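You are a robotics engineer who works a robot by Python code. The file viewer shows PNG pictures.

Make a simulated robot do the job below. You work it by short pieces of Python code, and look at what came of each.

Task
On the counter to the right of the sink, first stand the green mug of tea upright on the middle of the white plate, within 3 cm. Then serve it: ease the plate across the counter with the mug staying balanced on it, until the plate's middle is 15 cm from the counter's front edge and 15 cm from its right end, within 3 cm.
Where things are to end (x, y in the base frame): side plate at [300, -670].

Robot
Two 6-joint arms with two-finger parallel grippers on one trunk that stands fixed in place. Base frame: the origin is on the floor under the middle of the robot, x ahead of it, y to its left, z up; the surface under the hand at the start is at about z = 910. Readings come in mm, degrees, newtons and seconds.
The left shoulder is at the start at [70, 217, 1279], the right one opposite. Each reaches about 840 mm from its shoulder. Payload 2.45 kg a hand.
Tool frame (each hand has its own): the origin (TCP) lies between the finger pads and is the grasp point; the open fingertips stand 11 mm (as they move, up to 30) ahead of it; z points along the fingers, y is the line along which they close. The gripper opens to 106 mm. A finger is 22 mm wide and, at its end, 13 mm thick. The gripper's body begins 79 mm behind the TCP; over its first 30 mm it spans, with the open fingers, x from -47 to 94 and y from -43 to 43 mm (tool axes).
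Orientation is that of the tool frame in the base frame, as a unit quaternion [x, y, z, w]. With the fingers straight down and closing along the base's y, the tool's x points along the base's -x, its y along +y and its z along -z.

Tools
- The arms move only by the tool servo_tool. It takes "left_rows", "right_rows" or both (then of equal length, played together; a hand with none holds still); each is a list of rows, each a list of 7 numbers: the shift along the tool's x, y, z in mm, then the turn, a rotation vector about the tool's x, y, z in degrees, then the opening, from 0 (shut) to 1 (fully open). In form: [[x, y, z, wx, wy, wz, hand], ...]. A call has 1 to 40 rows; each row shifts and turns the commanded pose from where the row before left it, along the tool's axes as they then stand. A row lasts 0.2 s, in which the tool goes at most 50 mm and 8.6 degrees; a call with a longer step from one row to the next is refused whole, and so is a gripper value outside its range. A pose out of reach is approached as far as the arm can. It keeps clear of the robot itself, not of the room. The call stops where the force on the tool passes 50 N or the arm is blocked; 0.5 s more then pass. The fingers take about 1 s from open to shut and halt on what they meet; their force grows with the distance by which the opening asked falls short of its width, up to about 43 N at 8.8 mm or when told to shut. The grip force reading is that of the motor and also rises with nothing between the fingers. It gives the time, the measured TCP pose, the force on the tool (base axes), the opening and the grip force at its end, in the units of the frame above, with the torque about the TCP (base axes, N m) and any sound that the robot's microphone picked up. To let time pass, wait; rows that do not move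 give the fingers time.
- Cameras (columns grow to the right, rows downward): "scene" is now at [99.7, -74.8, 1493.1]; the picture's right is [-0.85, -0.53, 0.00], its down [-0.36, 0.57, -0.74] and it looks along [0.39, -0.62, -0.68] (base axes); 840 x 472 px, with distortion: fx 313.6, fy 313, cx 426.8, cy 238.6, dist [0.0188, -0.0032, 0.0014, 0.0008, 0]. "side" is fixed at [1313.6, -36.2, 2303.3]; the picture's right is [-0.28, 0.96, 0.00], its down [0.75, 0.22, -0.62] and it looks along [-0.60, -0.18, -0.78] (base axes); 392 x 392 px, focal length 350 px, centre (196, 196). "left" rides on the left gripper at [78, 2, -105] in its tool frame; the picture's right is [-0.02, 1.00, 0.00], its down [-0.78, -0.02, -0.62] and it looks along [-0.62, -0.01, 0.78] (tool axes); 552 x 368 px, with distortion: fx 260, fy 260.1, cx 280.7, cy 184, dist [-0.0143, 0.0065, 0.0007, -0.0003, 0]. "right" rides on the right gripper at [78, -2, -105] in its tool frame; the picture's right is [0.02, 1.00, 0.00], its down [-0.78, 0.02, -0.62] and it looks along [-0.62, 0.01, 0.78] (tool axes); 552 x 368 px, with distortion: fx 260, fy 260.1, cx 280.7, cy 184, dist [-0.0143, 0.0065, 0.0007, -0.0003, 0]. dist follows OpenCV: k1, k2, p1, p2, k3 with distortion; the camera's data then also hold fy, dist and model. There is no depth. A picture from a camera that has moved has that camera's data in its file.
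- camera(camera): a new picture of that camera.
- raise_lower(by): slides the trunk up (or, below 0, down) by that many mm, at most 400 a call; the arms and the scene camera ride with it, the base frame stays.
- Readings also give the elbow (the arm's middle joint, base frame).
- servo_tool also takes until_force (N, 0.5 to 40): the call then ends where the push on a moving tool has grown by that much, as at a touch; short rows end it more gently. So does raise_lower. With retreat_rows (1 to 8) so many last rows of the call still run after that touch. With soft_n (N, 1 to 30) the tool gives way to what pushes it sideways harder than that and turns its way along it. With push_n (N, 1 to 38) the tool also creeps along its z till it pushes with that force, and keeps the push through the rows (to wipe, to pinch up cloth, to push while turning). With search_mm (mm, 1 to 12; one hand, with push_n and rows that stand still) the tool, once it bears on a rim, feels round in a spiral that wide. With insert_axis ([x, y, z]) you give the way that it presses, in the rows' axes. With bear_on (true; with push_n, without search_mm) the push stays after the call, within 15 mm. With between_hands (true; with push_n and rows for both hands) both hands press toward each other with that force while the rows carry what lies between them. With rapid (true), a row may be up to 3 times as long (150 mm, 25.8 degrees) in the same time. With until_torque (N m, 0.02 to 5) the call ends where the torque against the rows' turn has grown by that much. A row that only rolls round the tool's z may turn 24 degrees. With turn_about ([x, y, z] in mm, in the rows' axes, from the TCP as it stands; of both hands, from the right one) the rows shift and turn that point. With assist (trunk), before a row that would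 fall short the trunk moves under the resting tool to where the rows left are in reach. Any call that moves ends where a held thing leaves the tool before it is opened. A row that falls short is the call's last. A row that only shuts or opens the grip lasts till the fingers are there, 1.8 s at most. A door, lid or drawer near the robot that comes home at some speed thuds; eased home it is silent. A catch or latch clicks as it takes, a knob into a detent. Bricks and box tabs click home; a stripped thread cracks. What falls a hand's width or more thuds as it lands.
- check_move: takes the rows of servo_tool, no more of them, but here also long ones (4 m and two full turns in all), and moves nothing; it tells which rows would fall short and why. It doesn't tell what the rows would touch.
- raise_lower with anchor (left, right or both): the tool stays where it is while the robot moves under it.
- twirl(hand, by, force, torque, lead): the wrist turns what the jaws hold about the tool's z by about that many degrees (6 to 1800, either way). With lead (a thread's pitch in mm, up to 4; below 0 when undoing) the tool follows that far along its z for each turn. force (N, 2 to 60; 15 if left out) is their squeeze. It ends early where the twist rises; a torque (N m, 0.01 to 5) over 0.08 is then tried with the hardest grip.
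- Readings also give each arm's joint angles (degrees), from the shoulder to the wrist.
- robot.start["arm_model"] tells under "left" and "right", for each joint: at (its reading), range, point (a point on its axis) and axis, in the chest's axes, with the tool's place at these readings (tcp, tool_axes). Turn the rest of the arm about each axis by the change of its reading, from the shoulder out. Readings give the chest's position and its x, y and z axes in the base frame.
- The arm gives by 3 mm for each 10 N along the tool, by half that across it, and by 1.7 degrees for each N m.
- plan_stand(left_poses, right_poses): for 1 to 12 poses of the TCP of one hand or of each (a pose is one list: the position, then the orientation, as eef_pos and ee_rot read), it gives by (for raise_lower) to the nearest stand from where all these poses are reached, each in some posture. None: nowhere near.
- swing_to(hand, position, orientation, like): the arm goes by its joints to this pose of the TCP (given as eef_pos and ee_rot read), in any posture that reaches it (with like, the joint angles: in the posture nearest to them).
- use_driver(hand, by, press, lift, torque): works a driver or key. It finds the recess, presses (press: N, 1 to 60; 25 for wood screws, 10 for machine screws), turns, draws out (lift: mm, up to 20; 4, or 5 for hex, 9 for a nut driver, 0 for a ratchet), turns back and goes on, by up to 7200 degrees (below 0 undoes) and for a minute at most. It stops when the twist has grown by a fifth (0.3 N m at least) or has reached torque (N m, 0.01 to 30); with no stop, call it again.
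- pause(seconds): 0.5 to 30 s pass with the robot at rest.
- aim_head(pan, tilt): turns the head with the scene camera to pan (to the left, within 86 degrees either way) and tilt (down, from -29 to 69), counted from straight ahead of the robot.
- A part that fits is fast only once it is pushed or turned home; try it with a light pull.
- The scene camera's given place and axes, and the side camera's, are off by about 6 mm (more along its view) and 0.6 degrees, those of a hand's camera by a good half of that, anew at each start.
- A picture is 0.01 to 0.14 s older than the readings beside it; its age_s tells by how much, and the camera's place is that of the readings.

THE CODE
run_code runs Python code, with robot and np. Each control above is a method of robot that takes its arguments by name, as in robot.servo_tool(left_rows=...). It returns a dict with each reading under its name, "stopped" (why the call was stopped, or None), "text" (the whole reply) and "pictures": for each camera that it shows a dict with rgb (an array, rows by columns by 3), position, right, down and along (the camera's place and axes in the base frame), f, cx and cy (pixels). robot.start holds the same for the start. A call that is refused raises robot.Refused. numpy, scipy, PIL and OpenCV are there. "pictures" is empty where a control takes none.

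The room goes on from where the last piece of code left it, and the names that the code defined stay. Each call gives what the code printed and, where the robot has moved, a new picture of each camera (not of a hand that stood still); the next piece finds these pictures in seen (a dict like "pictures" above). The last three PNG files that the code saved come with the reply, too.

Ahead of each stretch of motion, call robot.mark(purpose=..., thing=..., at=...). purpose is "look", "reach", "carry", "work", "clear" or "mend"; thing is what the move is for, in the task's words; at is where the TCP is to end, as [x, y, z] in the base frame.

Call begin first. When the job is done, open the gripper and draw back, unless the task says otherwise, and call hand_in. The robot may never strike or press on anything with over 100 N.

Request:
begin()

```text
The code runs in /workdir/runs/start0.
clock: 0.0
left_eef_pos: [402.9, 338.3, 1166.9]
left_ee_rot: [0.0, 1.0, 0.0, 0.0]
left_contact_force: [-0.1, -0.7, -0.3]
left_ft_torque: [-0.02, -0.01, -0.01]
left_gripper_width: 105.8
left_finger_force: 0.1
left_joint angles: [-1.9, 133.8, 0.0, 119.0, 129.2, -68.6, 22.1]
left_elbow: [107.0, 430.4, 1479.7]
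right_eef_pos: [376.5, -472.7, 1237.0]
right_ee_rot: [0.001, 1.0, 0.0, 0.0]
right_contact_force: [0.0, -0.1, 0.3]
right_ft_torque: [-0.01, 0.02, 0.03]
right_gripper_width: 106.3
right_finger_force: 0.1
right_joint angles: [25.8, 96.1, 0.0, 102.4, 101.8, -113.8, 13.4]
right_elbow: [83.8, -513.6, 1322.2]
trunk travel left (down, up): [-752.0, 188.0]
chest position: [1.2, -1.3, 1279.3]
chest axes: [[1.0, 0.0002, -0.002], [-0.0002, 1.0, 0.0005], [0.002, -0.0005, 1.0]]
head pan, tilt: [-57.7, 42.5]
at 0 s; pictures: scene, right, left, side
```

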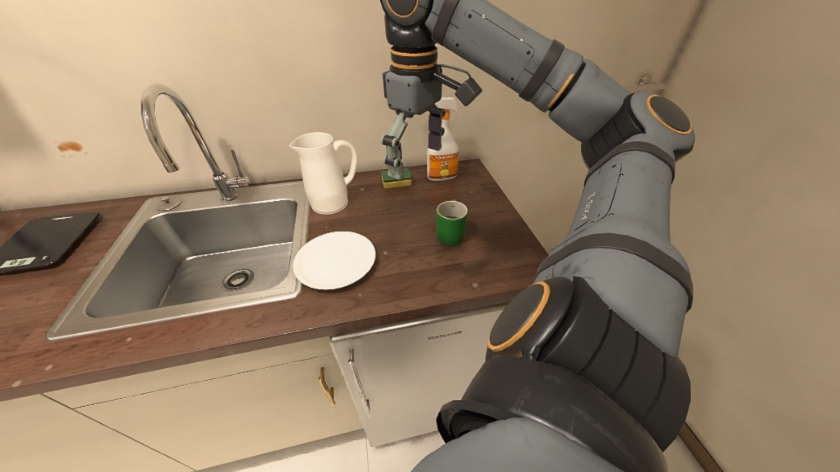

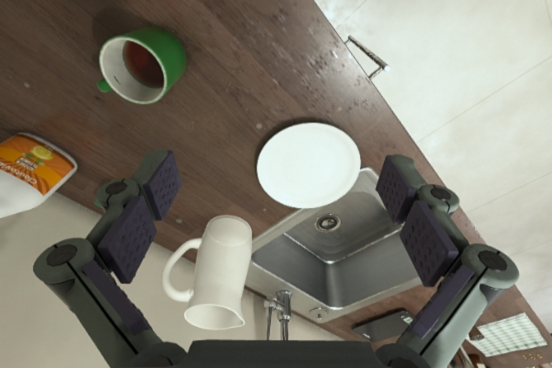

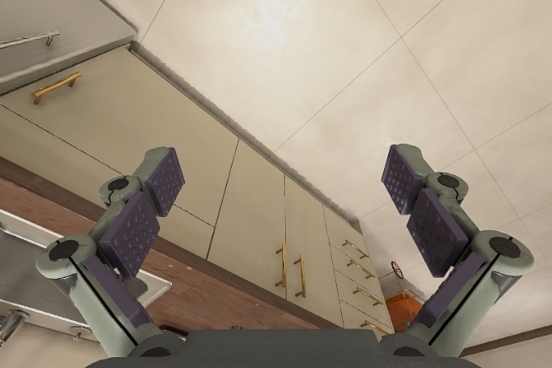

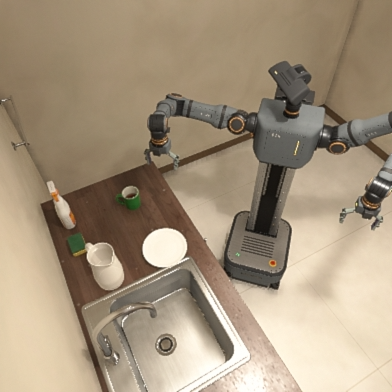

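```python
import numpy as np, cv2
from PIL import Image
S=robot.start
print(S.keys())
for k,v in S['pictures'].items():
    print(k,{a:(b if a!='rgb' else b.shape) for a,b in v.items()})
print(S['arm_model'])
P0=S['pictures']
def up(p,name,box=None,s=3):
    im=Image.fromarray(p['rgb'])
    if box: im=im.crop(box)
    im=im.resize((int(im.width*s),int(im.height*s)),Image.BICUBIC); im.save(name)
up(P0['scene'],'a.png',(260,90,580,350),4)
up(P0['right'],'b.png',None,2.5)
up(P0['side'],'c.png',(20,130,240,350),5)
```

```text
dict_keys(['stopped', 'text', 'clock', 'left_eef_pos', 'left_ee_rot', 'left_contact_force', 'left_ft_torque', 'left_gripper_width', 'left_finger_force', 'left_joint angles', 'left_elbow', 'right_eef_pos', 'right_ee_rot', 'right_contact_force', 'right_ft_torque', 'right_gripper_width', 'right_finger_force', 'right_joint angles', 'right_elbow', 'trunk travel left (down, up)', 'chest position', 'chest axes', 'head pan, tilt', 'pictures', 'arm_model'])
scene {'position': array([  99.7,  -74.8, 1493.1]), 'right': array([-0.8456, -0.5338,  0.0014]), 'down': array([-0.3624,  0.5721, -0.7358]), 'along': array([ 0.392 , -0.6227, -0.6772]), 'f': 313.6, 'cx': 426.8, 'cy': 238.6, 'fy': 313.0, 'dist': array([ 0.0188, -0.0032,  0.0014,  0.0008,  0.    ]), 'model': 'radial', 'age_s': 0.016, 'rgb': (472, 840, 3)}
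right {'position': array([ 299. , -475.2, 1343.3]), 'right': array([-0.0225,  0.9998,  0.002 ]), 'down': array([0.7838, 0.0165, 0.6207]), 'along': array([ 0.6206,  0.0156, -0.784 ]), 'f': 260.0, 'cx': 280.7, 'cy': 184.0, 'fy': 260.1, 'dist': array([-0.0143,  0.0065,  0.0007, -0.0003,  0.    ]), 'model': 'radial', 'age_s': 0.027, 'rgb': (368, 552, 3)}
left {'position': array([ 323.9,  338.7, 1271.8]), 'right': array([2.120e-02, 9.998e-01, 9.000e-04]), 'down': array([ 0.7835, -0.0172,  0.6211]), 'along': array([ 0.6209, -0.0125, -0.7837]), 'f': 260.0, 'cx': 280.7, 'cy': 184.0, 'fy': 260.1, 'dist': array([-0.0143,  0.0065,  0.0007, -0.0003,  0.    ]), 'model': 'radial', 'age_s': 0.035, 'rgb': (368, 552, 3)}
side {'position': array([1313.6,  -36.2, 2303.3]), 'right': array([-0.2824,  0.9593,  0.    ]), 'down': array([ 0.7508,  0.221 , -0.6225]), 'along': array([-0.5972, -0.1758, -0.7826]), 'f': 350.1, 'cx': 196.0, 'cy': 196.0, 'age_s': 0.054, 'rgb': (392, 392, 3)}
{'left': {'at': [-1.89, 133.8, 0.0, 119.03, 129.19, -68.55, 22.1], 'range': [[-66.0, 170.0], [-23.0, 147.0], [0.0, 0.0], [2.0, 144.0], [-164.0, 164.0], [-115.0, 55.0], [-172.0, 172.0]], 'point': [[67.5, 148.3, 0.5], [67.5, 217.3, 0.5], [69.4, 281.8, 62.2], [103.5, 432.2, 205.3], [207.4, 414.8, 185.3], [396.7, 337.9, 105.8], [396.9, 337.9, 50.8]], 'axis': [[0.0, -1.0, 0.0005], [0.9995, 0.0, -0.031], [0.0, 0.0, 0.0], [-0.0224, 0.6918, -0.7218], [-0.8635, 0.3505, 0.3627], [-0.3763, -0.9265, -0.0008], [-0.0032, 0.0005, 1.0]], 'slides': [False, False, False, False, False, False, False], 'tcp': [397.5, 337.8, -111.2], 'tool_axes': [[-1.0, 0.0002, -0.0032], [0.0002, 1.0, -0.0005], [0.0032, -0.0005, -1.0]]}, 'right': {'at': [25.82, 96.13, 0.0, 102.37, 101.76, -113.8, 13.42], 'range': [[-66.0, 170.0], [-23.0, 147.0], [0.0,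 0.0], [2.0, 144.0], [-164.0, 164.0], [-115.0, 55.0], [-172.0, 172.0]], 'point': [[67.5, -147.0, 0.6], [67.5, -216.0, 0.7], [63.3, -304.8, 9.3], [80.2, -511.9, 42.3], [176.2, -518.6, 89.8], [371.0, -471.9, 178.9], [371.2, -472.0, 123.9]], 'axis': [[0.0, -1.0, 0.0005], [-0.8993, -0.0002, -0.4373], [0.0, 0.0, 0.0], [-0.4348, 0.1072, 0.8941], [0.8885, 0.2131, 0.4064], [0.2325, -0.9726, 0.0017], [0.0034, -0.0009, -1.0]], 'slides': [False, False, False, False, False, False, False], 'tcp': [371.7, -472.1, -38.1], 'tool_axes': [[-1.0, -0.0005, -0.0034], [-0.0005, 1.0, -0.0009], [0.0034, -0.0009, -1.0]]}}
at 0 s; pictures: a.png, b.png, c.png
```

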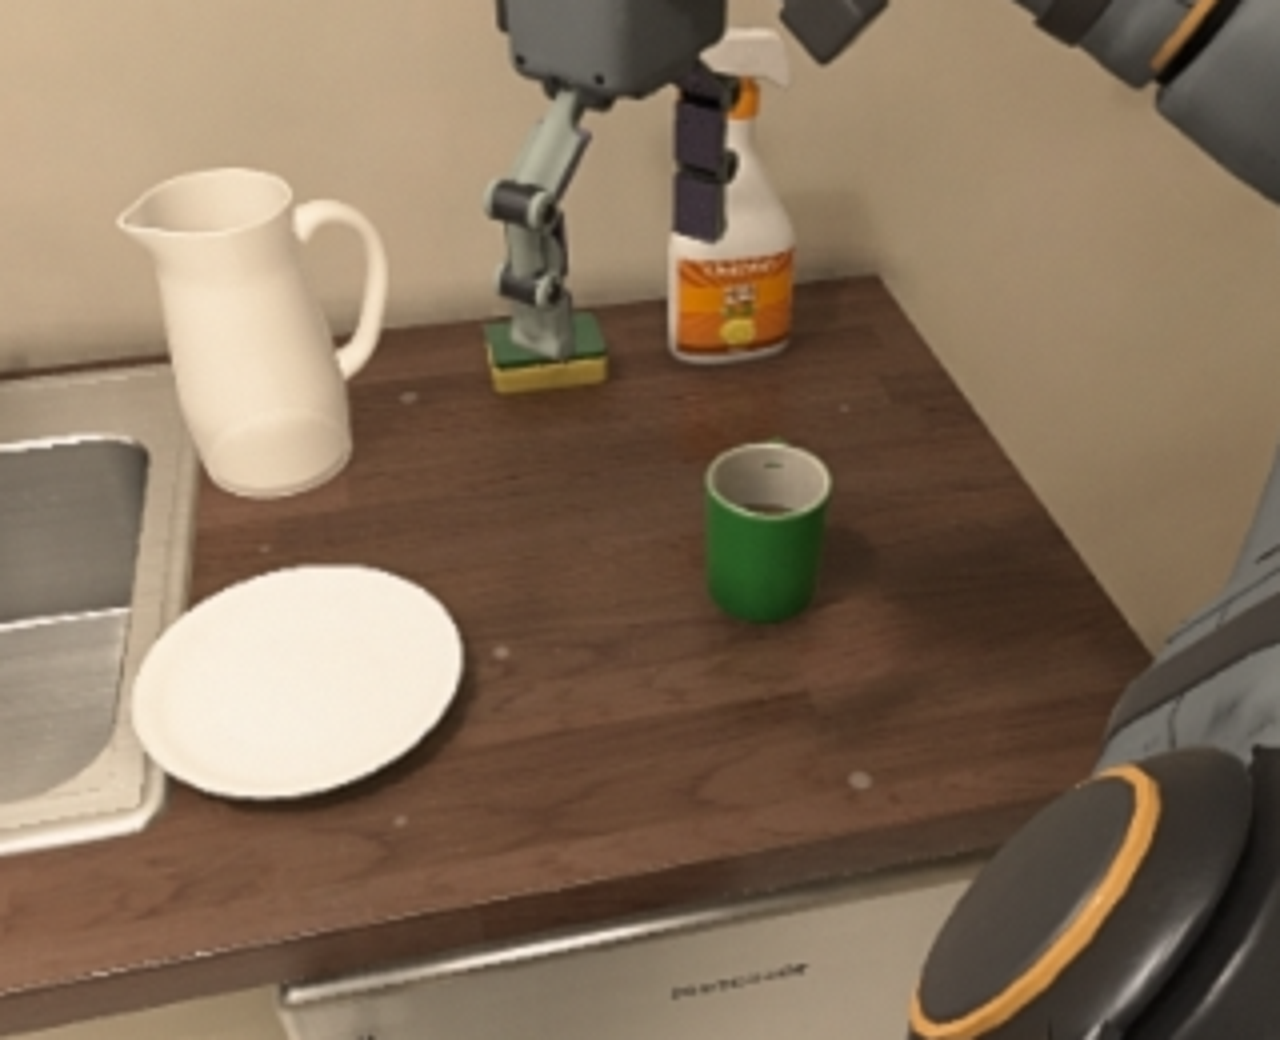

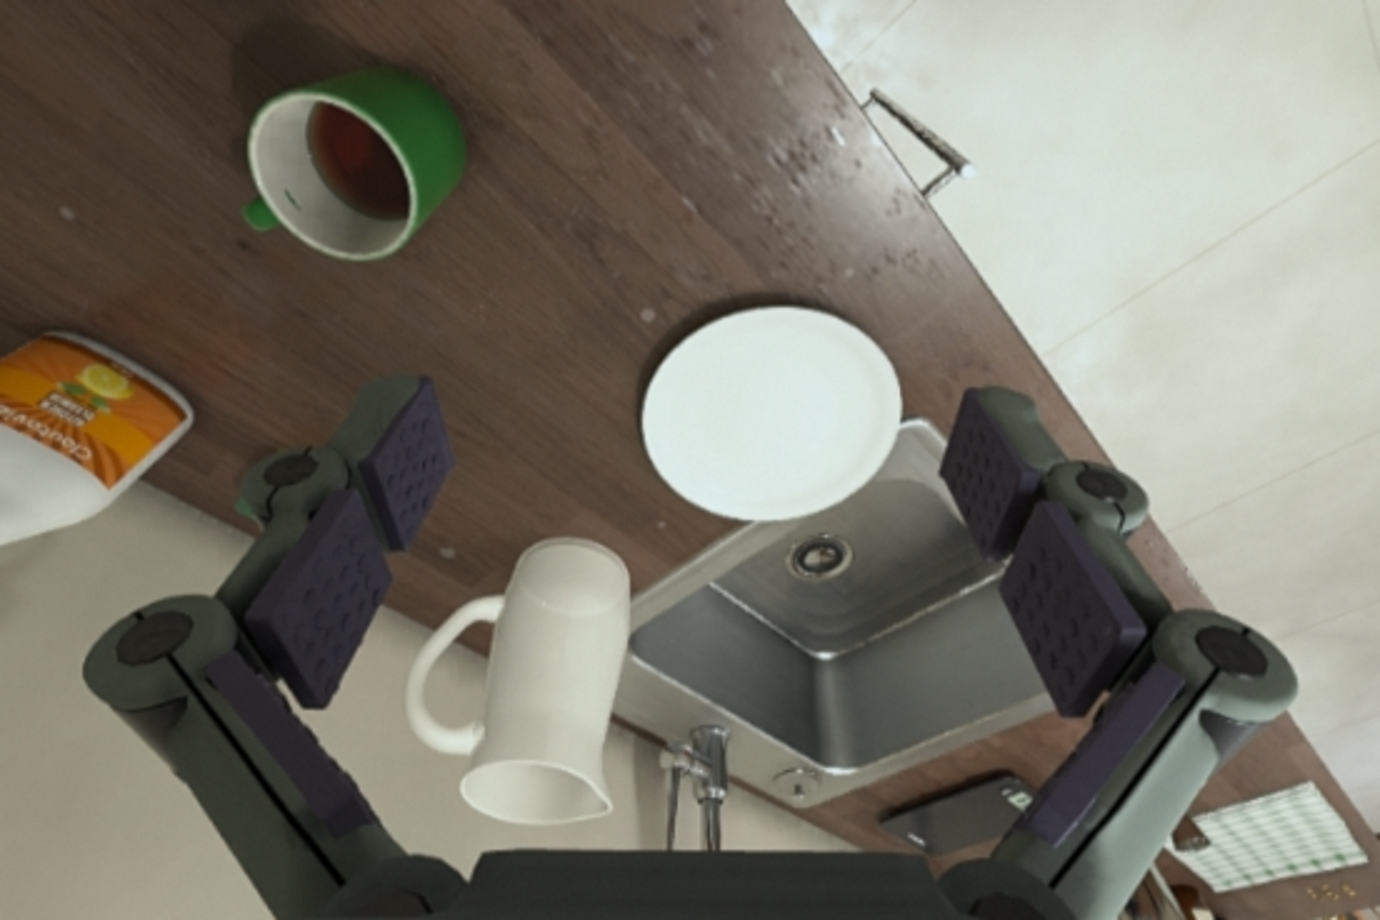

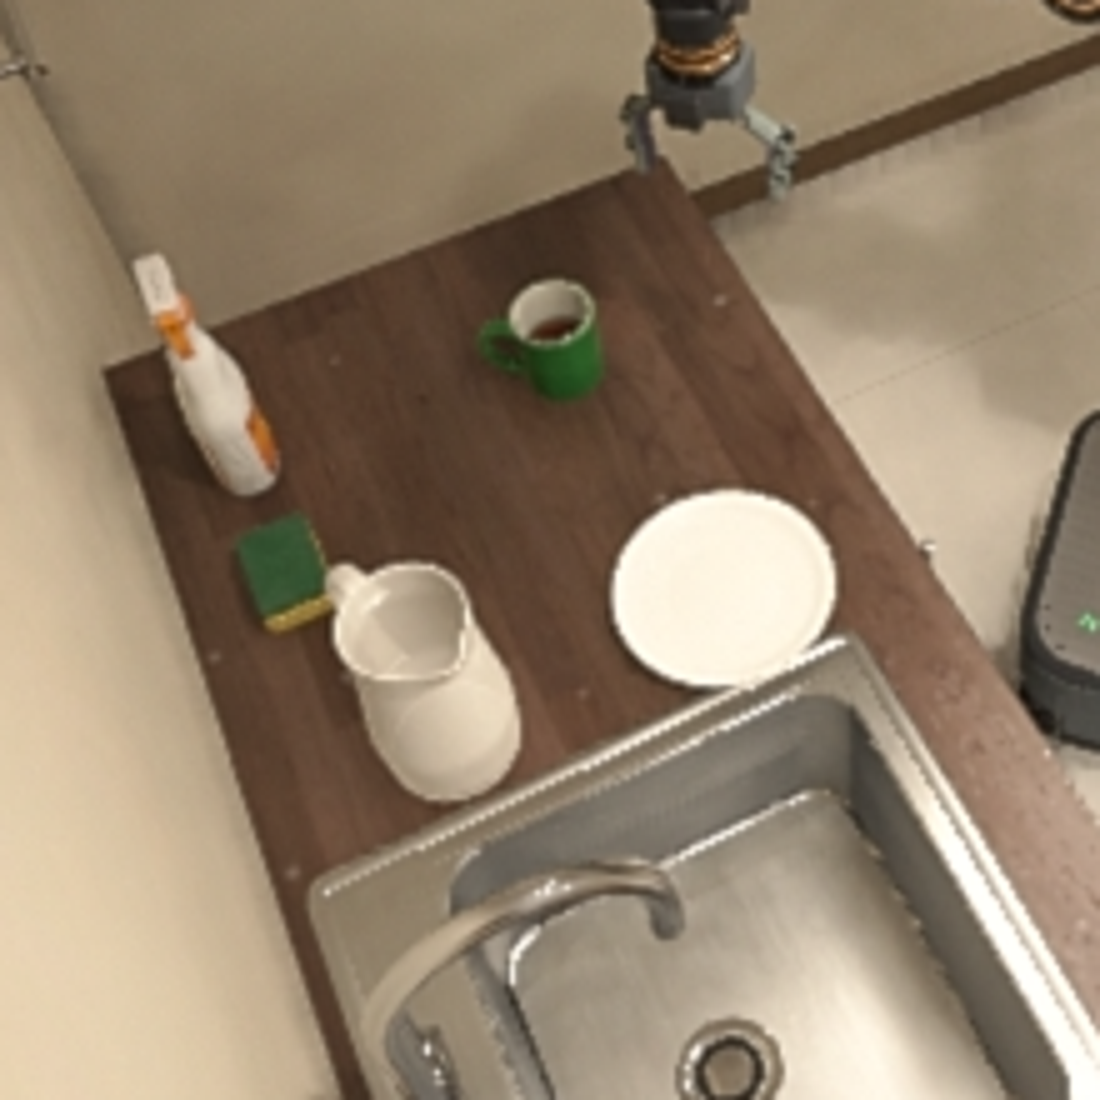

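```python
from scipy.optimize import least_squares
from scipy.spatial.transform import Rotation as Rot
def Kd(p):
    K=np.array([[p['f'],0,p['cx']],[0,p.get('fy',p['f']),p['cy']],[0,0,1.]])
    return K,np.array(p.get('dist',np.zeros(5)),float)
def ray(p,uv):
    K,d=Kd(p); uv=np.array(uv,float).reshape(-1,1,2)
    n=cv2.undistortPoints(uv,K,d).reshape(-1,2)
    r=n[:,:1]*p['right']+n[:,1:]*p['down']+p['along']
    return r/np.linalg.norm(r,axis=1,keepdims=True)
def onz(p,uv,z):
    r=ray(p,uv); t=(z-p['position'][2])/r[:,2]
    return p['position']+r*t[:,None]
def proj(p,X):
    K,d=Kd(p); X=np.array(X,float).reshape(-1,3)-p['position']
    c=np.stack([X@p['right'],X@p['down'],X@p['along']],1)
    return cv2.projectPoints(c,np.zeros(3),np.zeros(3),K,d)[0].reshape(-1,2)
def tri(lst):
    A=np.zeros((3,3));b=np.zeros(3)
    for p,uv in lst:
        r=ray(p,uv)[0];M=np.eye(3)-np.outer(r,r);A+=M;b+=M@p['position']
    X=np.linalg.solve(A,b);return X,[np.round(proj(p,X)[0]-uv,1) for p,uv in lst]
np.set_printoptions(precision=1,suppress=True)
sc,rc,sd=P0['scene'],P0['right'],P0['side']
A=lambda x,y:(260+x/4-.375,90+y/4-.375)
B=lambda x,y:(x/2.5-.3,y/2.5-.3)
C=lambda x,y:(20+x/5-.4,130+y/5-.4)
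print('spots')
print(tri([(sc,A(501,652)),(rc,B(647,315)),(sd,C(660,498))]))
print(tri([(sc,A(265,548)),(rc,B(661,525)),(sd,C(582,692))]))
print(tri([(sc,A(845,408)),(rc,B(67,213)),(sd,C(334,360))]))
print(tri([(sc,A(408,398)),(rc,B(447,552))]))
print(tri([(sc,A(860,780)),(sd,C(720,300))]))
# ortho views
def ortho(p,z,x0=0,x1=900,y0=-1100,y1=-100,s=1.0):
    xs=np.arange(x1,x0,-1/s);ys=np.arange(y1,y0,-1/s)
    X,Y=np.meshgrid(xs,ys,indexing='ij')
    uv=proj(p,np.stack([X.ravel(),Y.ravel(),np.full(X.size,z)],1)).astype(np.float32).reshape(X.shape+(2,))
    im=cv2.remap(p['rgb'],uv[...,0],uv[...,1],cv2.INTER_CUBIC)
    for x in range(int(np.ceil(x0/100))*100,int(x1)+1,100):
        cv2.line(im,(0,int((x1-x)*s)),(im.shape[1],int((x1-x)*s)),(0,255,255),1);cv2.putText(im,str(x),(2,int((x1-x)*s)-2),0,.45,(0,0,255),1)
    for y in range(int(np.ceil(y0/100))*100,int(y1)+1,100):
        cv2.line(im,(int((y1-y)*s),0),(int((y1-y)*s),im.shape[0]),(0,255,255),1);cv2.putText(im,str(y),(int((y1-y)*s)+2,12),0,.45,(0,0,255),1)
    return im
for n,p in zip('abc',(sc,rc,sd)): Image.fromarray(ortho(p,910,0,1000,-1200,-100)).save(n+'.png')
```

```text
spots
(array([ 502.8, -503. ,  911.5]), [array([-1.4,  0.1]), array([ 3.6, -2.5]), array([-1.9, -0.5])])
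(array([ 710.2, -496.5,  911.5]), [array([-1.4, -0.1]), array([ 2.8, -2. ]), array([-2. , -0.7])])
(array([ 438.1, -873.4,  914.7]), [array([-1.3, -0.2]), array([ 4.8, -2.1]), array([-1.2, -1.2])])
(array([ 764.1, -712.8,  900.5]), [array([-0.6, -0.7]), array([-0. , -1.2])])
(array([ 255.8, -525.6,  913.8]), [array([-1.7,  1.7]), array([-0.7, -0.8])])
at 0 s; pictures: a.png, b.png, c.png
```

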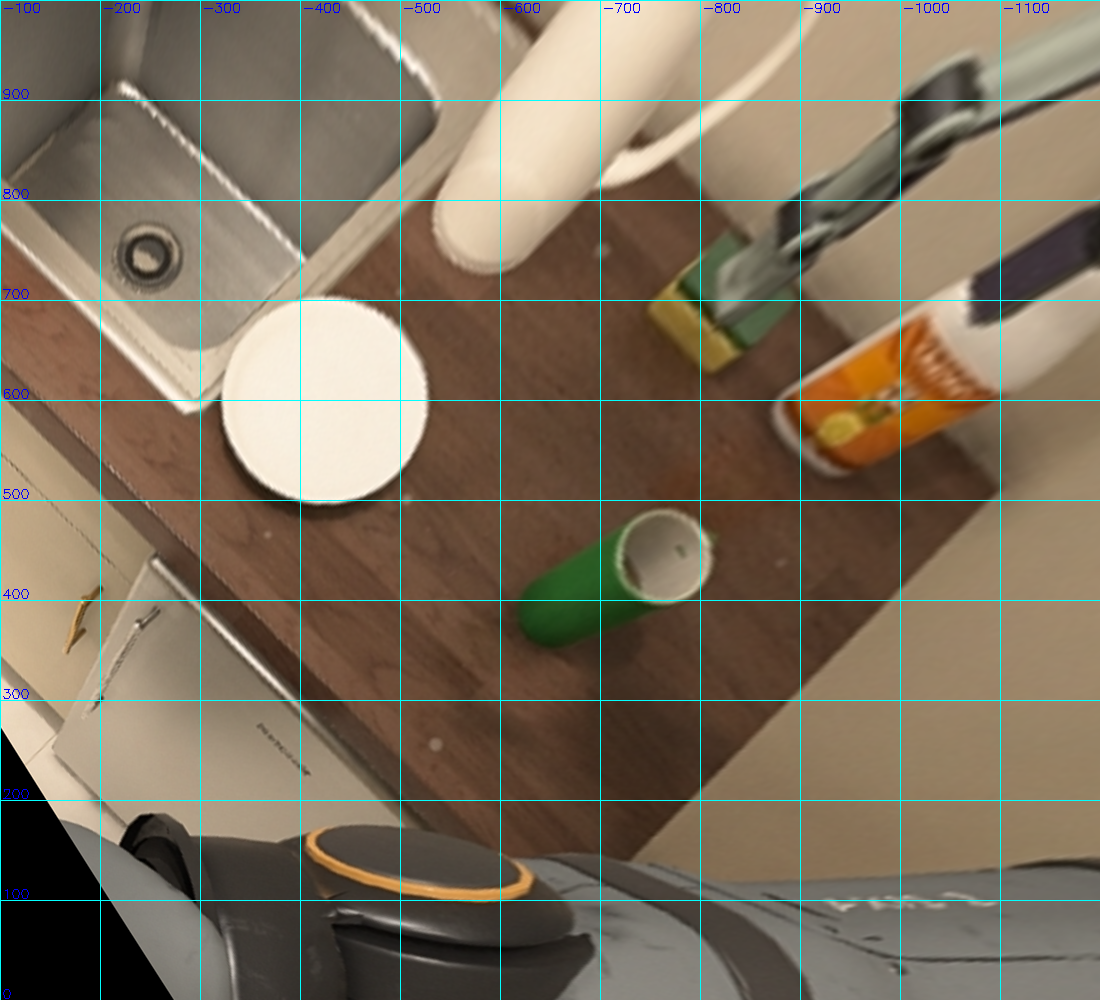

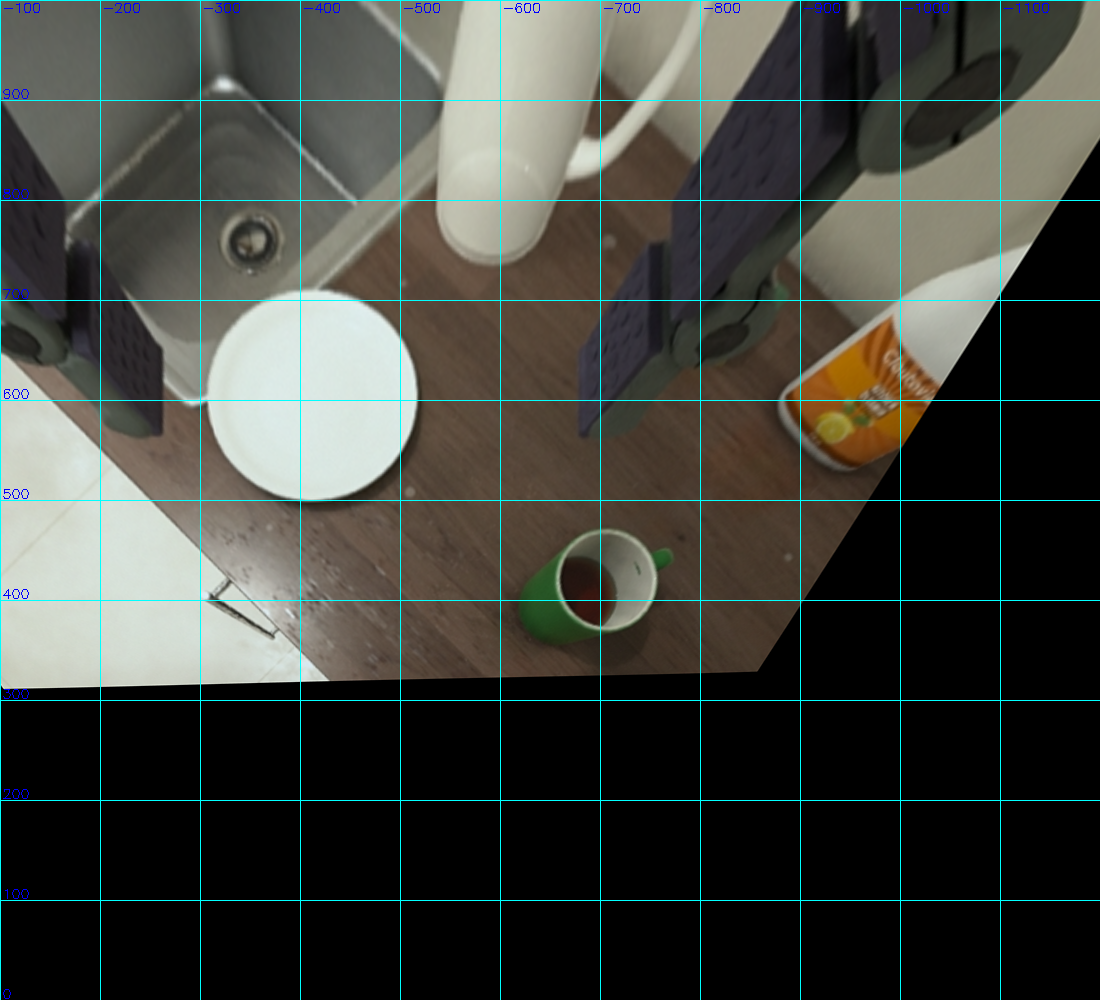

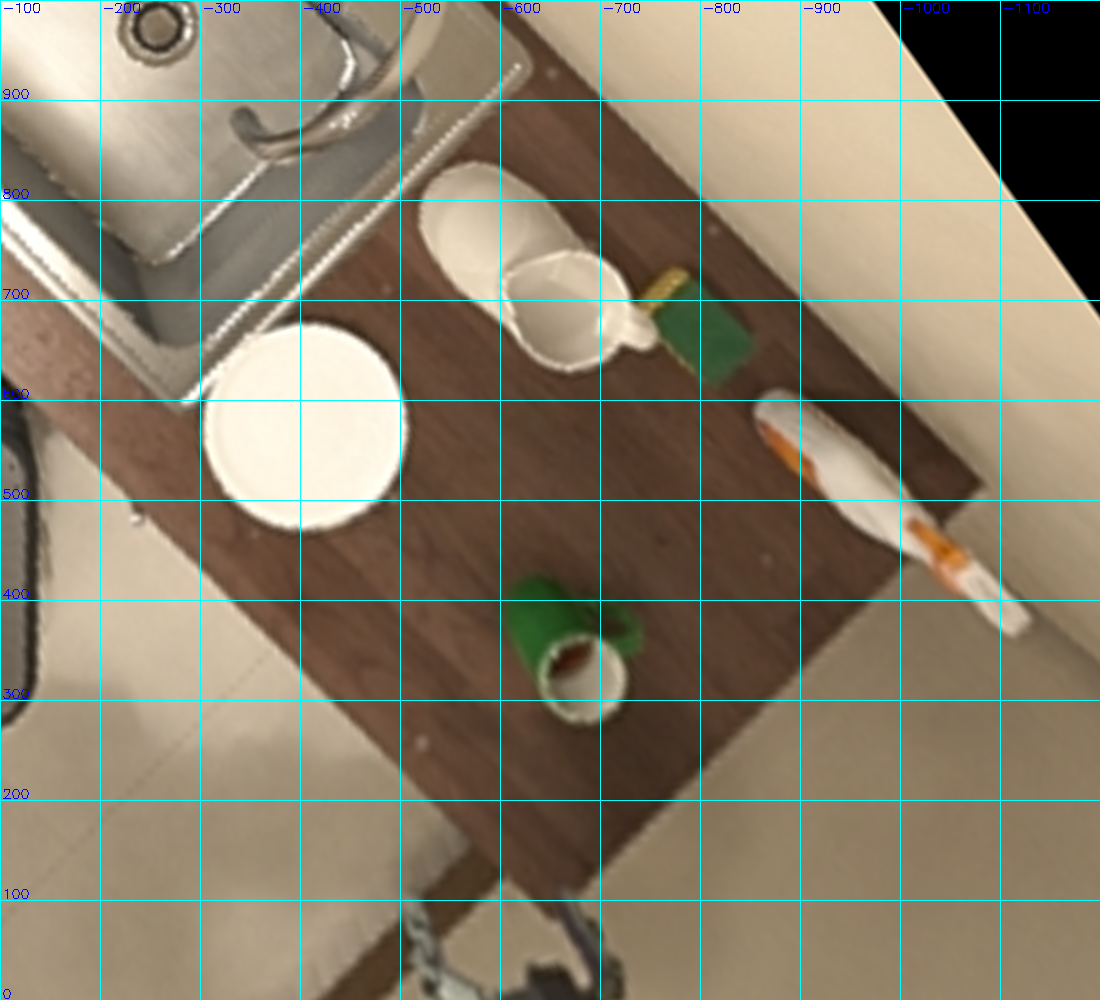

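```python
from scipy.ndimage import map_coordinates, gaussian_filter
def circ(c,r,n=90,a0=0,a1=360):
    a=np.radians(np.linspace(a0,a1,n,endpoint=False));return np.stack([c[0]+r*np.cos(a),c[1]+r*np.sin(a),np.full(n,c[2])],1)
def edges(p,c,r,w=12,n=90,chan=lambda im:im[...,2],thr=8):
    g=chan(p['rgb'].astype(float)); out=[]
    rs=np.linspace(r-w,r+w,81)
    for a in np.linspace(0,2*np.pi,n,endpoint=False):
        X=np.stack([c[0]+rs*np.cos(a),c[1]+rs*np.sin(a),np.full(len(rs),c[2])],1)
        uv=proj(p,X)
        if uv.min()<1 or uv[:,0].max()>g.shape[1]-2 or uv[:,1].max()>g.shape[0]-2: continue
        v=map_coordinates(g,[uv[:,1],uv[:,0]],order=3)
        d=np.gradient(gaussian_filter(v,1.5))/np.linalg.norm(np.gradient(uv,axis=0),axis=1);i=np.argmin(d)
        if d[i]<-thr and 2<i<78: out.append(uv[i])
    return np.array(out)
def fitc(p,uv,z):
    X=onz(p,uv,z)[:,:2]
    s=least_squares(lambda q:np.linalg.norm(X-q[:2],axis=1)-q[2],[*X.mean(0),50],loss='cauchy',f_scale=1)
    return s.x,np.median(np.abs(s.fun))
Ep={'scene':edges(sc,(600,-425,910),103),'right':edges(rc,(605,-412,910),105),'side':edges(sd,(574,-405,910),103)}
Em={'scene':edges(sc,(443,-763,910),47,8),'right':edges(rc,(419,-707,910),51,8),'side':edges(sd,(320,-682,910),44,8)}
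for nm,E,zs in(('plate',Ep,(920,925,930,935,940)),('mug',Em,(995,1000,1005,1010,1015))):
    for z in zs:
        print(nm,z,[ (k,fitc(P0[k],E[k],z)[0]) for k in E])
print(tri([(sc,A(778,441)),(rc,B(258,215)),(sd,C(490,330))]))
up(sc,'a.png',(420,185,485,255),14)
up(rc,'b.png',(85,10,205,120),9)
up(sd,'c.png',(105,175,155,220),18)
```

```text
plate 920 [('scene', array([ 591.6, -418.2,  101.5])), ('right', array([ 598.2, -413.2,  102.9])), ('side', array([ 579. , -402. ,  101.6]))]
plate 925 [('scene', array([ 587.3, -415.2,  100.6])), ('right', array([ 594.7, -413.9,  101.6])), ('side', array([ 581.6, -400.7,  101.2]))]
plate 930 [('scene', array([ 583. , -412.2,   99.7])), ('right', array([ 591.2, -414.7,  100.4])), ('side', array([ 584.3, -399.4,  100.8]))]
plate 935 [('scene', array([ 578.7, -409.2,   98.8])), ('right', array([ 587.6, -415.4,   99.2])), ('side', array([ 587. , -398. ,  100.5]))]
plate 940 [('scene', array([ 574.5, -406.2,   97.9])), ('right', array([ 584.1, -416.1,   98. ])), ('side', array([ 589.6, -396.7,  100.1]))]
mug 995 [('scene', array([ 393.6, -662.7,   40.6])), ('right', array([ 396.8, -660.7,   40.6])), ('side', array([ 382.4, -642.2,   41.1]))]
mug 1000 [('scene', array([ 390.7, -656.8,   40.2])), ('right', array([ 395.4, -658. ,   40. ])), ('side', array([ 386. , -639.9,   41. ]))]
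mug 1005 [('scene', array([ 387.7, -650.9,   39.8])), ('right', array([ 394. , -655.3,   39.5])), ('side', array([ 389.5, -637.5,   40.8]))]
mug 1010 [('scene', array([ 384.8, -645. ,   39.4])), ('right', array([ 392.6, -652.7,   38.9])), ('side', array([ 393.1, -635.2,   40.7]))]
mug 1015 [('scene', array([ 381.8, -639.1,   39. ])), ('right', array([ 391.2, -650. ,   38.3])), ('side', array([ 396.6, -632.9,   40.5]))]
(array([ 412. , -701.1,  993.1]), [array([-1.7,  0.6]), array([ 4.3, -1.9]), array([-1.4, -1.3])])
at 0 s; pictures: a.png, b.png, c.png
```

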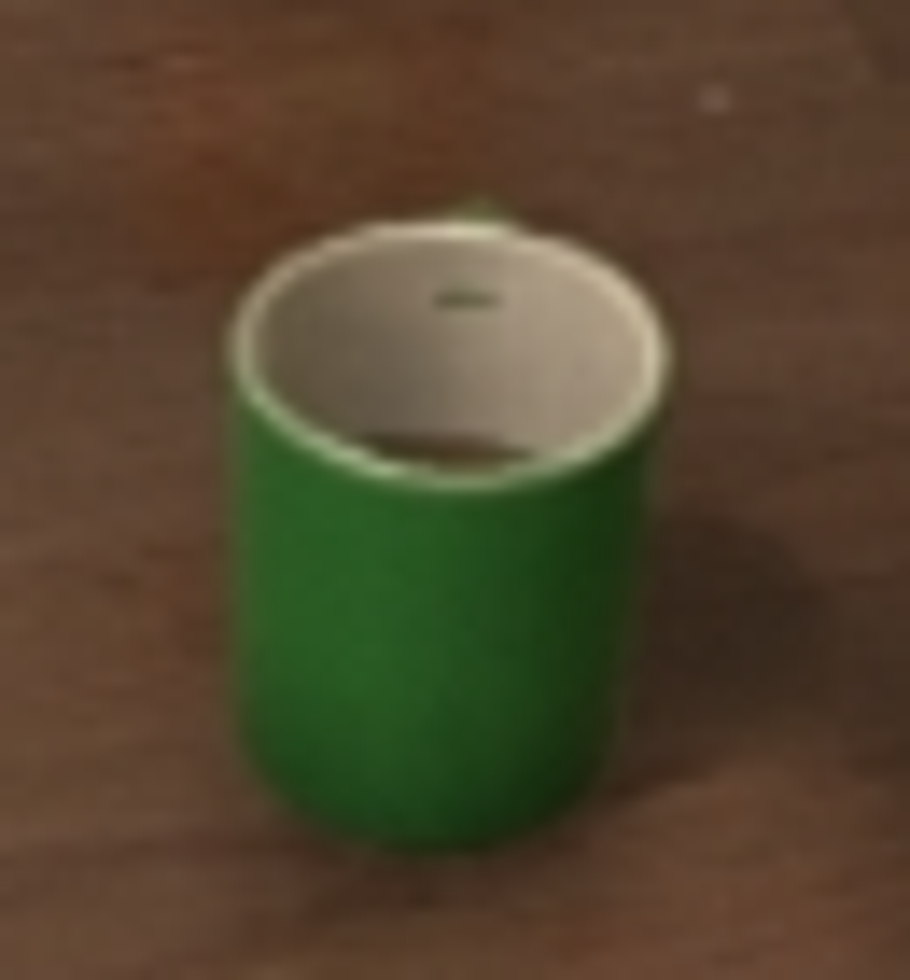

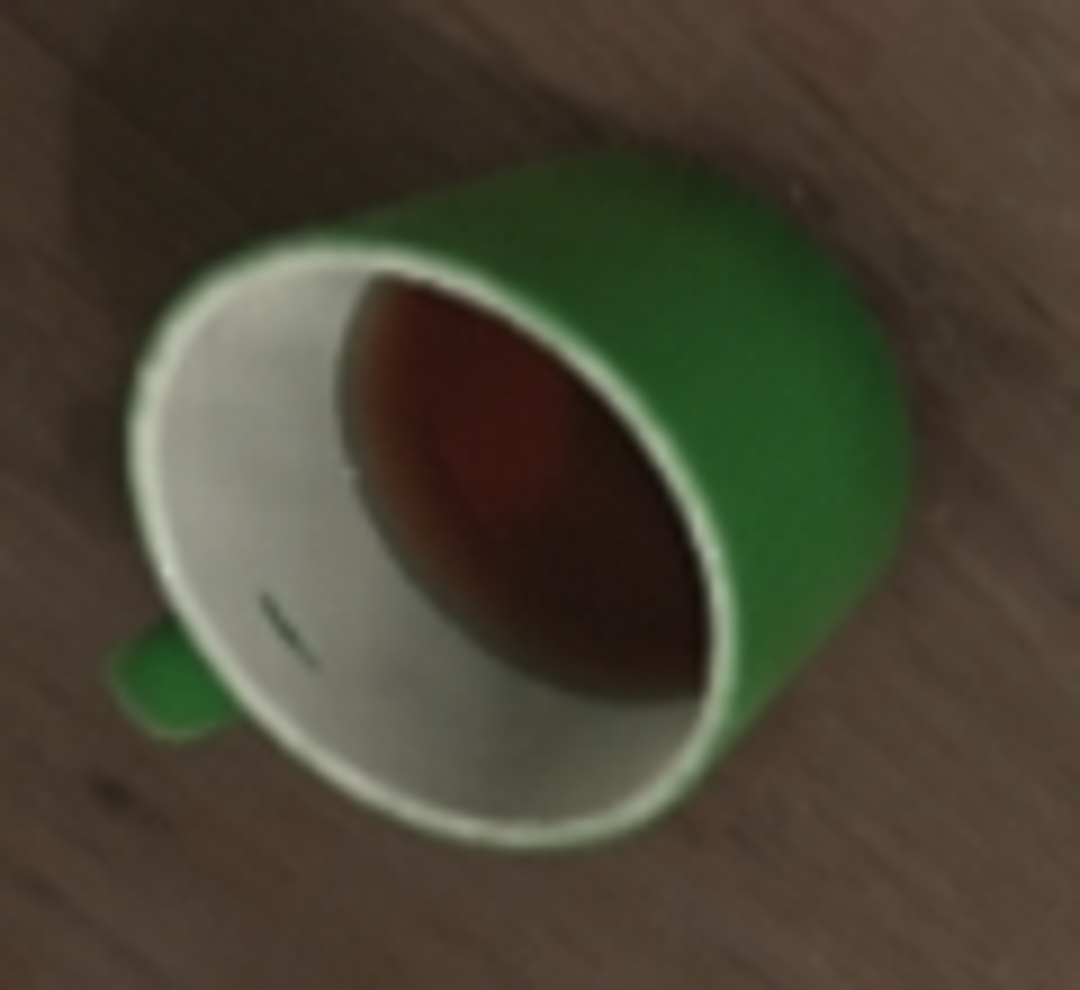

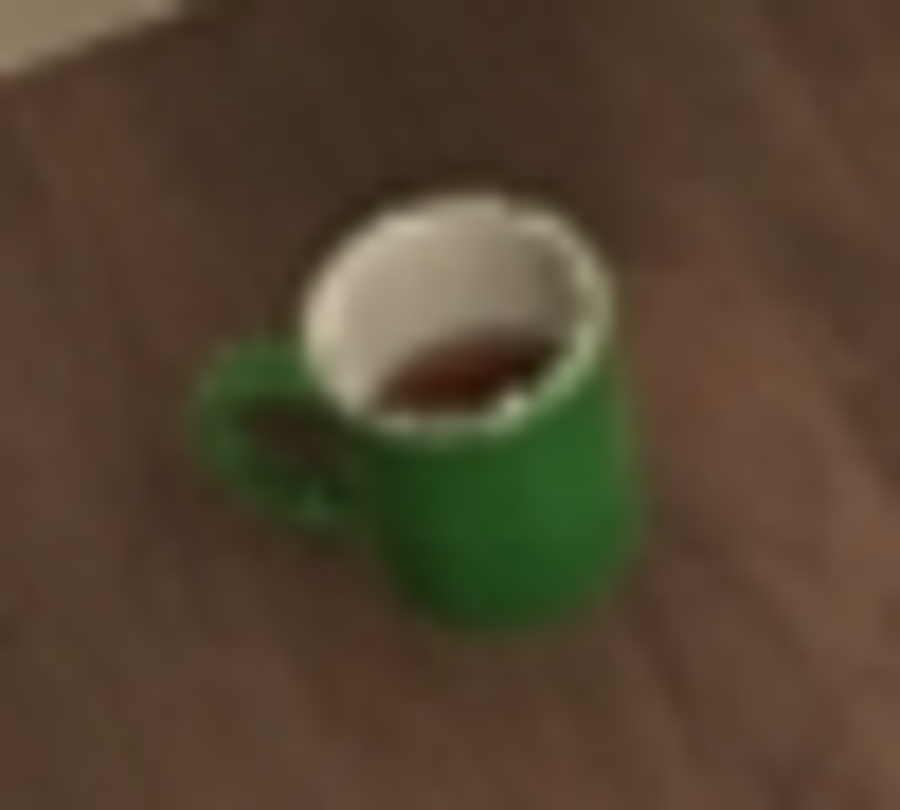

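```python
AM=S['arm_model']['right']
def fk(q,chest=np.array(S['chest position']),ax=np.array(S['chest axes'])):
    R=np.eye(3);t=np.zeros(3);pts=[]
    for i in range(7):
        a=np.array(AM['axis'][i]);p=np.array(AM['point'][i]);pts.append(R@p+t)
        if np.linalg.norm(a)<.5: continue
        Ri=Rot.from_rotvec(a/np.linalg.norm(a)*np.radians(q[i]-AM['at'][i])).as_matrix()
        t=R@(p-Ri@p)+t;R=R@Ri
    return chest+ax.T@(R@AM['tcp']+t),ax.T@R@np.array(AM['tool_axes']).T,chest+np.array(pts)@ax
def ik(P,R,q0,dz=0):
    ch=np.array(S['chest position'])+[0,0,dz]
    def f(q):
        p,r,_=fk(q,ch);return np.r_[p-P,300*Rot.from_matrix(r@R.as_matrix().T).as_rotvec(),1e-3*(q-q0)]
    s=least_squares(f,q0);return s.x,np.linalg.norm(s.fun[:6]),fk(s.x,ch)[2][3]
def down(yaw,tilt=0): return Rot.from_euler('z',yaw,degrees=True)*Rot.from_quat([0,1,0,0])*Rot.from_euler('y',-tilt,degrees=True)
print(down(0,20).as_matrix())
poses=[((392,-655,1070),down(-65)),((392,-655,980),down(-65)),((588,-412,1020),down(-65)),((588,-412,985),down(-65)),((588,-412,1050),down(-65)),((659,-348,1000),down(-138)),((659,-348,931),down(-138)),((650,-338,931),down(-130)),((371,-606,928),down(-138)),((390,-590,1100),down(-138))]
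for dz in (0,-80):
    q=np.array(S['right_joint angles'])
    for P,R in poses:
        q,e,el=ik(np.array(P),R,q,dz);print(dz,P,q,round(e,1),el)
print(robot.plan_stand(right_poses=[list(P)+list(R.as_quat()) for P,R in poses])['text'])
print('spout',tri([(sc,(172,168)),(sd,C(668,925))]))
print('wall',onz(sd,[C(710,215),C(1090,75)],0))
print('jug',tri([(sc,A(122,220)),(sd,C(455,672))]))
```

```text
[[-0.9  0.   0.3]
 [ 0.   1.   0. ]
 [-0.3  0.  -0.9]]
0 (392, -655, 1070) [  8.9  84.4   0.   69.2  81.6 -96.3  44.2] 0.0 [ 102.5 -513.5 1255.7]
0 (392, -655, 980) [  5.3  75.7   0.   66.8  74.7 -89.2  42.6] 0.0 [ 105.  -505.6 1209. ]
0 (588, -412, 1020) [  49.1   24.9   -0.    64.4   17.7 -115.2   53.5] 0.0 [ 292.2 -342.3 1125.3]
0 (588, -412, 985) [  46.2   24.4   -0.    62.9   17.8 -110.8   53.4] 0.0 [ 284.9 -340.3 1113.7]
0 (588, -412, 1050) [  52.    25.    -0.    65.    17.3 -118.7   53.3] 0.0 [ 299.5 -343.2 1137.1]
0 (659, -348, 1000) [  64.6   13.1    0.    36.2    5.7 -101.4  127.2] 0.0 [ 343.3 -284.9 1182.3]
0 (659, -348, 931) [ 64.6  12.5  -0.   24.1   5.3 -89.2 126.6] 0.0 [ 343.8 -281.6 1181.7]
0 (650, -338, 931) [ 58.1  12.1  -0.   35.9   6.4 -94.6 120.2] 0.0 [ 331.5 -279.6 1151.3]
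0 (371, -606, 928) [-23.8  90.   -0.   78.4  95.2 -67.5 125.3] 7.6 [  95.9 -514.9 1267.7]
0 (390, -590, 1100) [  6.5  90.    0.   80.9  89.1 -98.2 128.9] 16.7 [  98.2 -514.9 1283. ]
-80 (392, -655, 1070) [  35.7   75.    -0.    66.5   61.5 -116.8   39.5] 0.0 [ 137.8 -504.7 1154.3]
-80 (392, -655, 980) [  7.   84.5  -0.   69.2  82.4 -94.6  44.2] 0.0 [ 101.6 -513.5 1175.2]
-80 (588, -412, 1020) [  57.8   24.9   -0.    64.6   15.7 -123.9   52.5] 0.0 [ 312.9 -342.6 1081. ]
-80 (588, -412, 985) [  53.7   25.1   -0.    65.1   16.9 -120.3   53.1] 0.0 [ 303.4 -343.2 1063.7]
-80 (588, -412, 1050) [  61.8   24.6   -0.    63.4   14.2 -126.6   51.6] 0.0 [ 321.2 -341.  1097.9]
-80 (659, -348, 1000) [  71.1   13.3   -0.    38.6    4.6 -110.1  127. ] 0.0 [ 352.3 -285.7 1133.8]
-80 (659, -348, 931) [  65.2   13.2   -0.    37.     5.6 -102.8  127.2] 0.0 [ 344.2 -285.2 1105.2]
-80 (650, -338, 931) [  61.1   12.8   -0.    44.8    6.4 -106.4  120.6] 0.0 [ 337.1 -282.9 1085.3]
-80 (371, -606, 928) [-10.   90.    0.   77.   92.5 -83.1 124.8] 25.8 [  97.9 -514.9 1194.6]
-80 (390, -590, 1100) [  20.    90.     0.    81.7   87.  -110.   129.2] 2.1 [  96.6 -514.9 1209.8]
by: None
spout (array([ 943.8, -303.3, 1116.6]), [array([-2.6,  1.6]), array([-1.6, -1. ])])
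wall [[ -612.5  -921.6     0. ]
 [-1155.6  -350.3     0. ]]
jug (array([ 807.9, -525.5, 1117.6]), [array([-2.2,  2. ]), array([-1.5, -1.4])])
at 0 s; pictures: scene, side
```

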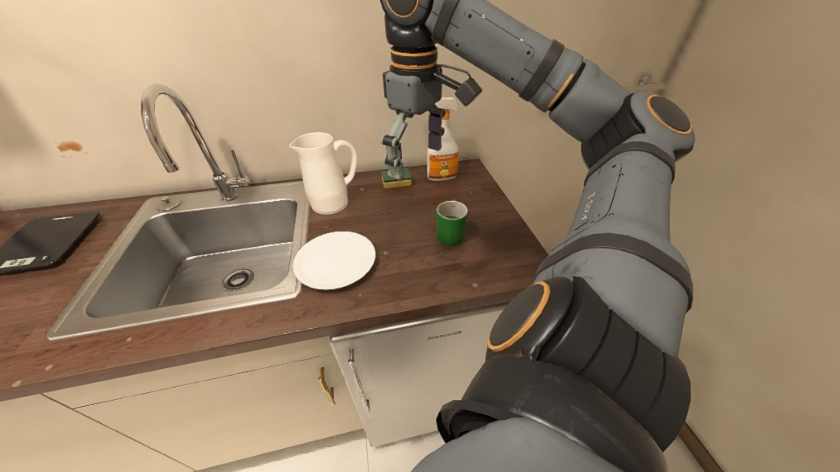

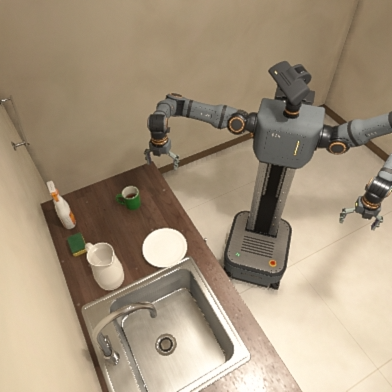

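```python
def pushpose(c,a,z,D=105): return ((c[0]+D*np.cos(np.radians(a)),c[1]+D*np.sin(np.radians(a)),z),down(a-180))
poses=[((392,-655,1070),down(-65)),((392,-655,980),down(-65)),((588,-412,1010),down(-65)),((588,-412,985),down(-65)),((588,-412,1035),down(-65)),pushpose((588,-412),60,1000),pushpose((588,-412),60,940),pushpose((465,-564),42,938),pushpose((300,-670),24,938),pushpose((300,-670),24,1080,150)]
for dz in (0,40,70):
    q=np.array([8.9,80,0,69,81,-96,44.])
    for P,R in poses:
        q,e,el=ik(np.array(P),R,q,dz);print(dz,np.array(P),q,round(e,1),el)
print(robot.plan_stand(right_poses=[list(map(float,P))+list(R.as_quat()) for P,R in poses])['text'])
for P,R in poses: print(robot.plan_stand(right_poses=[list(map(float,P))+list(R.as_quat())])['text'])
```

```text
0 [ 392 -655 1070] [  8.9  84.4  -0.   69.2  81.6 -96.3  44.2] 0.0 [ 102.5 -513.5 1255.7]
0 [ 392 -655  980] [  5.3  75.7  -0.   66.8  74.7 -89.2  42.6] 0.0 [ 105.  -505.6 1209. ]
0 [ 588 -412 1010] [  48.2   24.8   -0.    64.1   17.8 -114.    53.5] 0.0 [ 290.  -341.9 1121.7]
0 [ 588 -412  985] [  46.2   24.4   -0.    62.9   17.8 -110.8   53.4] 0.0 [ 284.9 -340.3 1113.7]
0 [ 588 -412 1035] [  50.5   25.    -0.    64.8   17.5 -116.9   53.4] 0.0 [ 295.8 -342.9 1131. ]
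0 [ 640.5 -321.1 1000. ] [  56.5   11.5   -0.    51.4    6.6 -108.3  112.5] 0.0 [ 328.3 -276.4 1143.5]
0 [ 640.5 -321.1  940. ] [  53.5   11.    -0.    46.     6.6 -100.   112.3] 0.0 [ 321.2 -274.2 1129.9]
0 [ 543.  -493.7  938. ] [  37.7   35.4   -0.    61.6   28.2 -103.4  121.6] 0.0 [ 240.3 -389.8 1105.8]
0 [ 395.9 -627.3  938. ] [  0.9  72.4  -0.   71.1  73.  -85.3 137.9] 0.0 [  99.8 -501.  1190.3]
0 [ 437. -609. 1080.] [  30.5   66.3   -0.    71.5   58.2 -111.8  137.8] 0.0 [ 155.  -489.8 1191.7]
40 [ 392 -655 1070] [  4.6  82.4  -0.   68.8  81.3 -91.5  44. ] 0.0 [ 101.4 -512.3 1282.9]
40 [ 392 -655  980] [  7.   69.8  -0.   63.8  68.8 -87.6  40.5] 0.0 [ 110.7 -496.5 1221.2]
40 [ 588 -412 1010] [  45.2   24.2   -0.    61.9   17.8 -108.9   53.3] 0.0 [ 282.2 -339.2 1149.4]
40 [ 588 -412  985] [  43.8   23.7   -0.    59.9   17.5 -105.4   52.9] 0.0 [ 278.6 -336.8 1143.3]
40 [ 588 -412 1035] [  47.    24.6   -0.    63.4   17.8 -112.1   53.4] 0.0 [ 286.8 -341.  1156.7]
40 [ 640.5 -321.1 1000. ] [  54.3   11.2   -0.    48.3    6.7 -103.   112.4] 0.0 [ 323.  -275.1 1173.2]
40 [ 640.5 -321.1  940. ] [ 53.2  10.6   0.   39.6   6.3 -93.2 111.9] 0.0 [ 320.6 -271.9 1168.1]
40 [ 543.  -493.7  938. ] [ 36.4  33.7   0.   57.1  26.8 -97.7 120.3] 0.0 [ 239.4 -382.6 1138. ]
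40 [ 395.9 -627.3  938. ] [  4.   65.5   0.   67.   65.8 -84.4 135.1] 0.0 [ 106.8 -488.1 1198.6]
40 [ 437. -609. 1080.] [  24.4   66.2    0.    71.5   60.  -106.   138.4] 0.0 [ 145.4 -489.5 1222.5]
70 [ 392 -655 1070] [  4.7  78.5  -0.   67.8  77.6 -90.   43.3] 0.0 [ 103.1 -508.9 1293.1]
70 [ 392 -655  980] [  8.8  65.4  -0.   60.7  64.3 -86.1  38.5] 0.0 [ 116.9 -487.9 1231.9]
70 [ 588 -412 1010] [  43.5   23.6    0.    59.4   17.5 -104.7   52.9] 0.0 [ 278.  -336.2 1172.3]
70 [ 588 -412  985] [  42.5   23.     0.    56.7   17.  -101.1   52.4] 0.0 [ 275.8 -333.3 1167.8]
70 [ 588 -412 1035] [  44.9   24.1    0.    61.5   17.7 -108.2   53.2] 0.0 [ 281.4 -338.7 1178.1]
70 [ 640.5 -321.1 1000. ] [ 53.3  10.9   0.   44.7   6.6 -98.4 112.2] 0.0 [ 320.7 -273.7 1198.8]
70 [ 640.5 -321.1  940. ] [ 54.4  10.2   0.   32.1   5.9 -87.  111.4] 0.0 [ 324.1 -269.9 1203.3]
70 [ 543.  -493.7  938. ] [ 36.3  32.3   0.   52.4  25.6 -93.1 119. ] 0.0 [ 241.4 -376.2 1164.4]
70 [ 395.9 -627.3  938. ] [  6.3  60.8   0.   63.1  60.9 -83.  132.6] 0.0 [ 114.1 -477.  1208.5]
70 [ 437. -609. 1080.] [  21.2   65.     0.    70.7   59.8 -102.2  138.2] 0.0 [ 141.9 -487.  1243.3]
by: None
by: 0.0
by: -100.0
by: 0.0
by: 0.0
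by: 100.0
by: 0.0
by: -100.0
by: -100.0
by: 0.0
by: 0.0
at 0 s; pictures: scene, side
```

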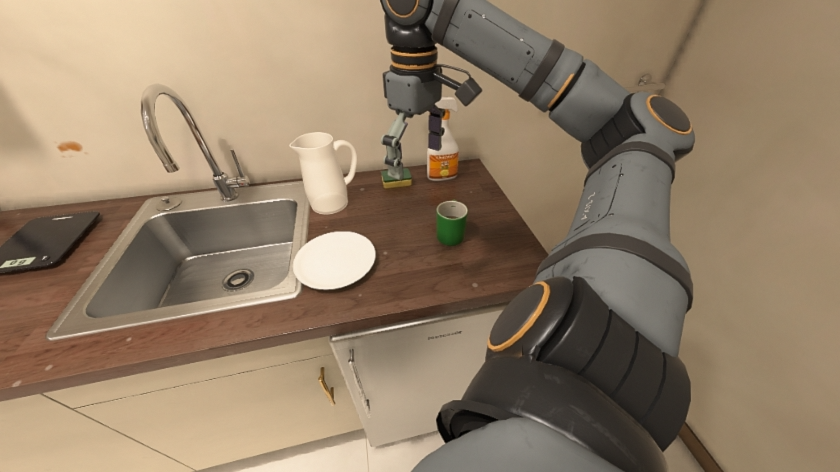

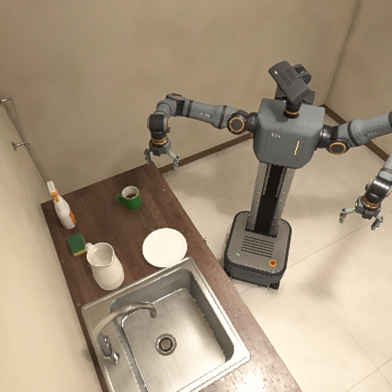

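```python
def rows_from(P,R,path,g):
    rows=[];P=np.array(P,float)
    for i,(P1,R1) in enumerate(path):
        P1=np.array(P1,float)
        rows.append([float(v) for v in (*R.inv().apply(P1-P),*np.degrees((R.inv()*R1).as_rotvec()),g[i] if np.ndim(g) else g)])
        P,R=P1,R1
    return rows
def cur(r): return np.array(r['right_eef_pos'],float),Rot.from_quat(r['right_ee_rot'])
last=S
print(robot.check_move(right_rows=rows_from(*cur(last),poses,1))['text'])
for i in (1,3,6,7):
    print(i,robot.check_move(right_rows=rows_from(*cur(last),[poses[i]],1))['text'])
```

```text
right hand would fall short: row 1, 2, 3, 5, 6 (row 1: joint 5 at its end (1 is at the shoulder); short by 238.0 mm and 62.0 degrees; another posture of the arm reaches the last pose; with assist the robot looks for a place from which the rows are in reach)
1 right hand would fall short: row 1 (row 1: joint 5 at its end (1 is at the shoulder); short by 306.0 mm and 63.0 degrees; another posture of the arm reaches the last pose; with assist the robot looks for a place from which the rows are in reach)
3 right hand would fall short: row 1 (row 1: joint 2 at its end (1 is at the shoulder); short by 78.0 mm and 15.0 degrees; another posture of the arm reaches the last pose; with assist the robot looks for a place from which the rows are in reach)
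6 right hand would fall short: row 1 (row 1: joint 2 at its end (1 is at the shoulder); short by 200.0 mm and 56.0 degrees; another posture of the arm reaches the last pose; with assist the robot looks for a place from which the rows are in reach)
7 every row is in reach
at 0 s; pictures: scene, side
```

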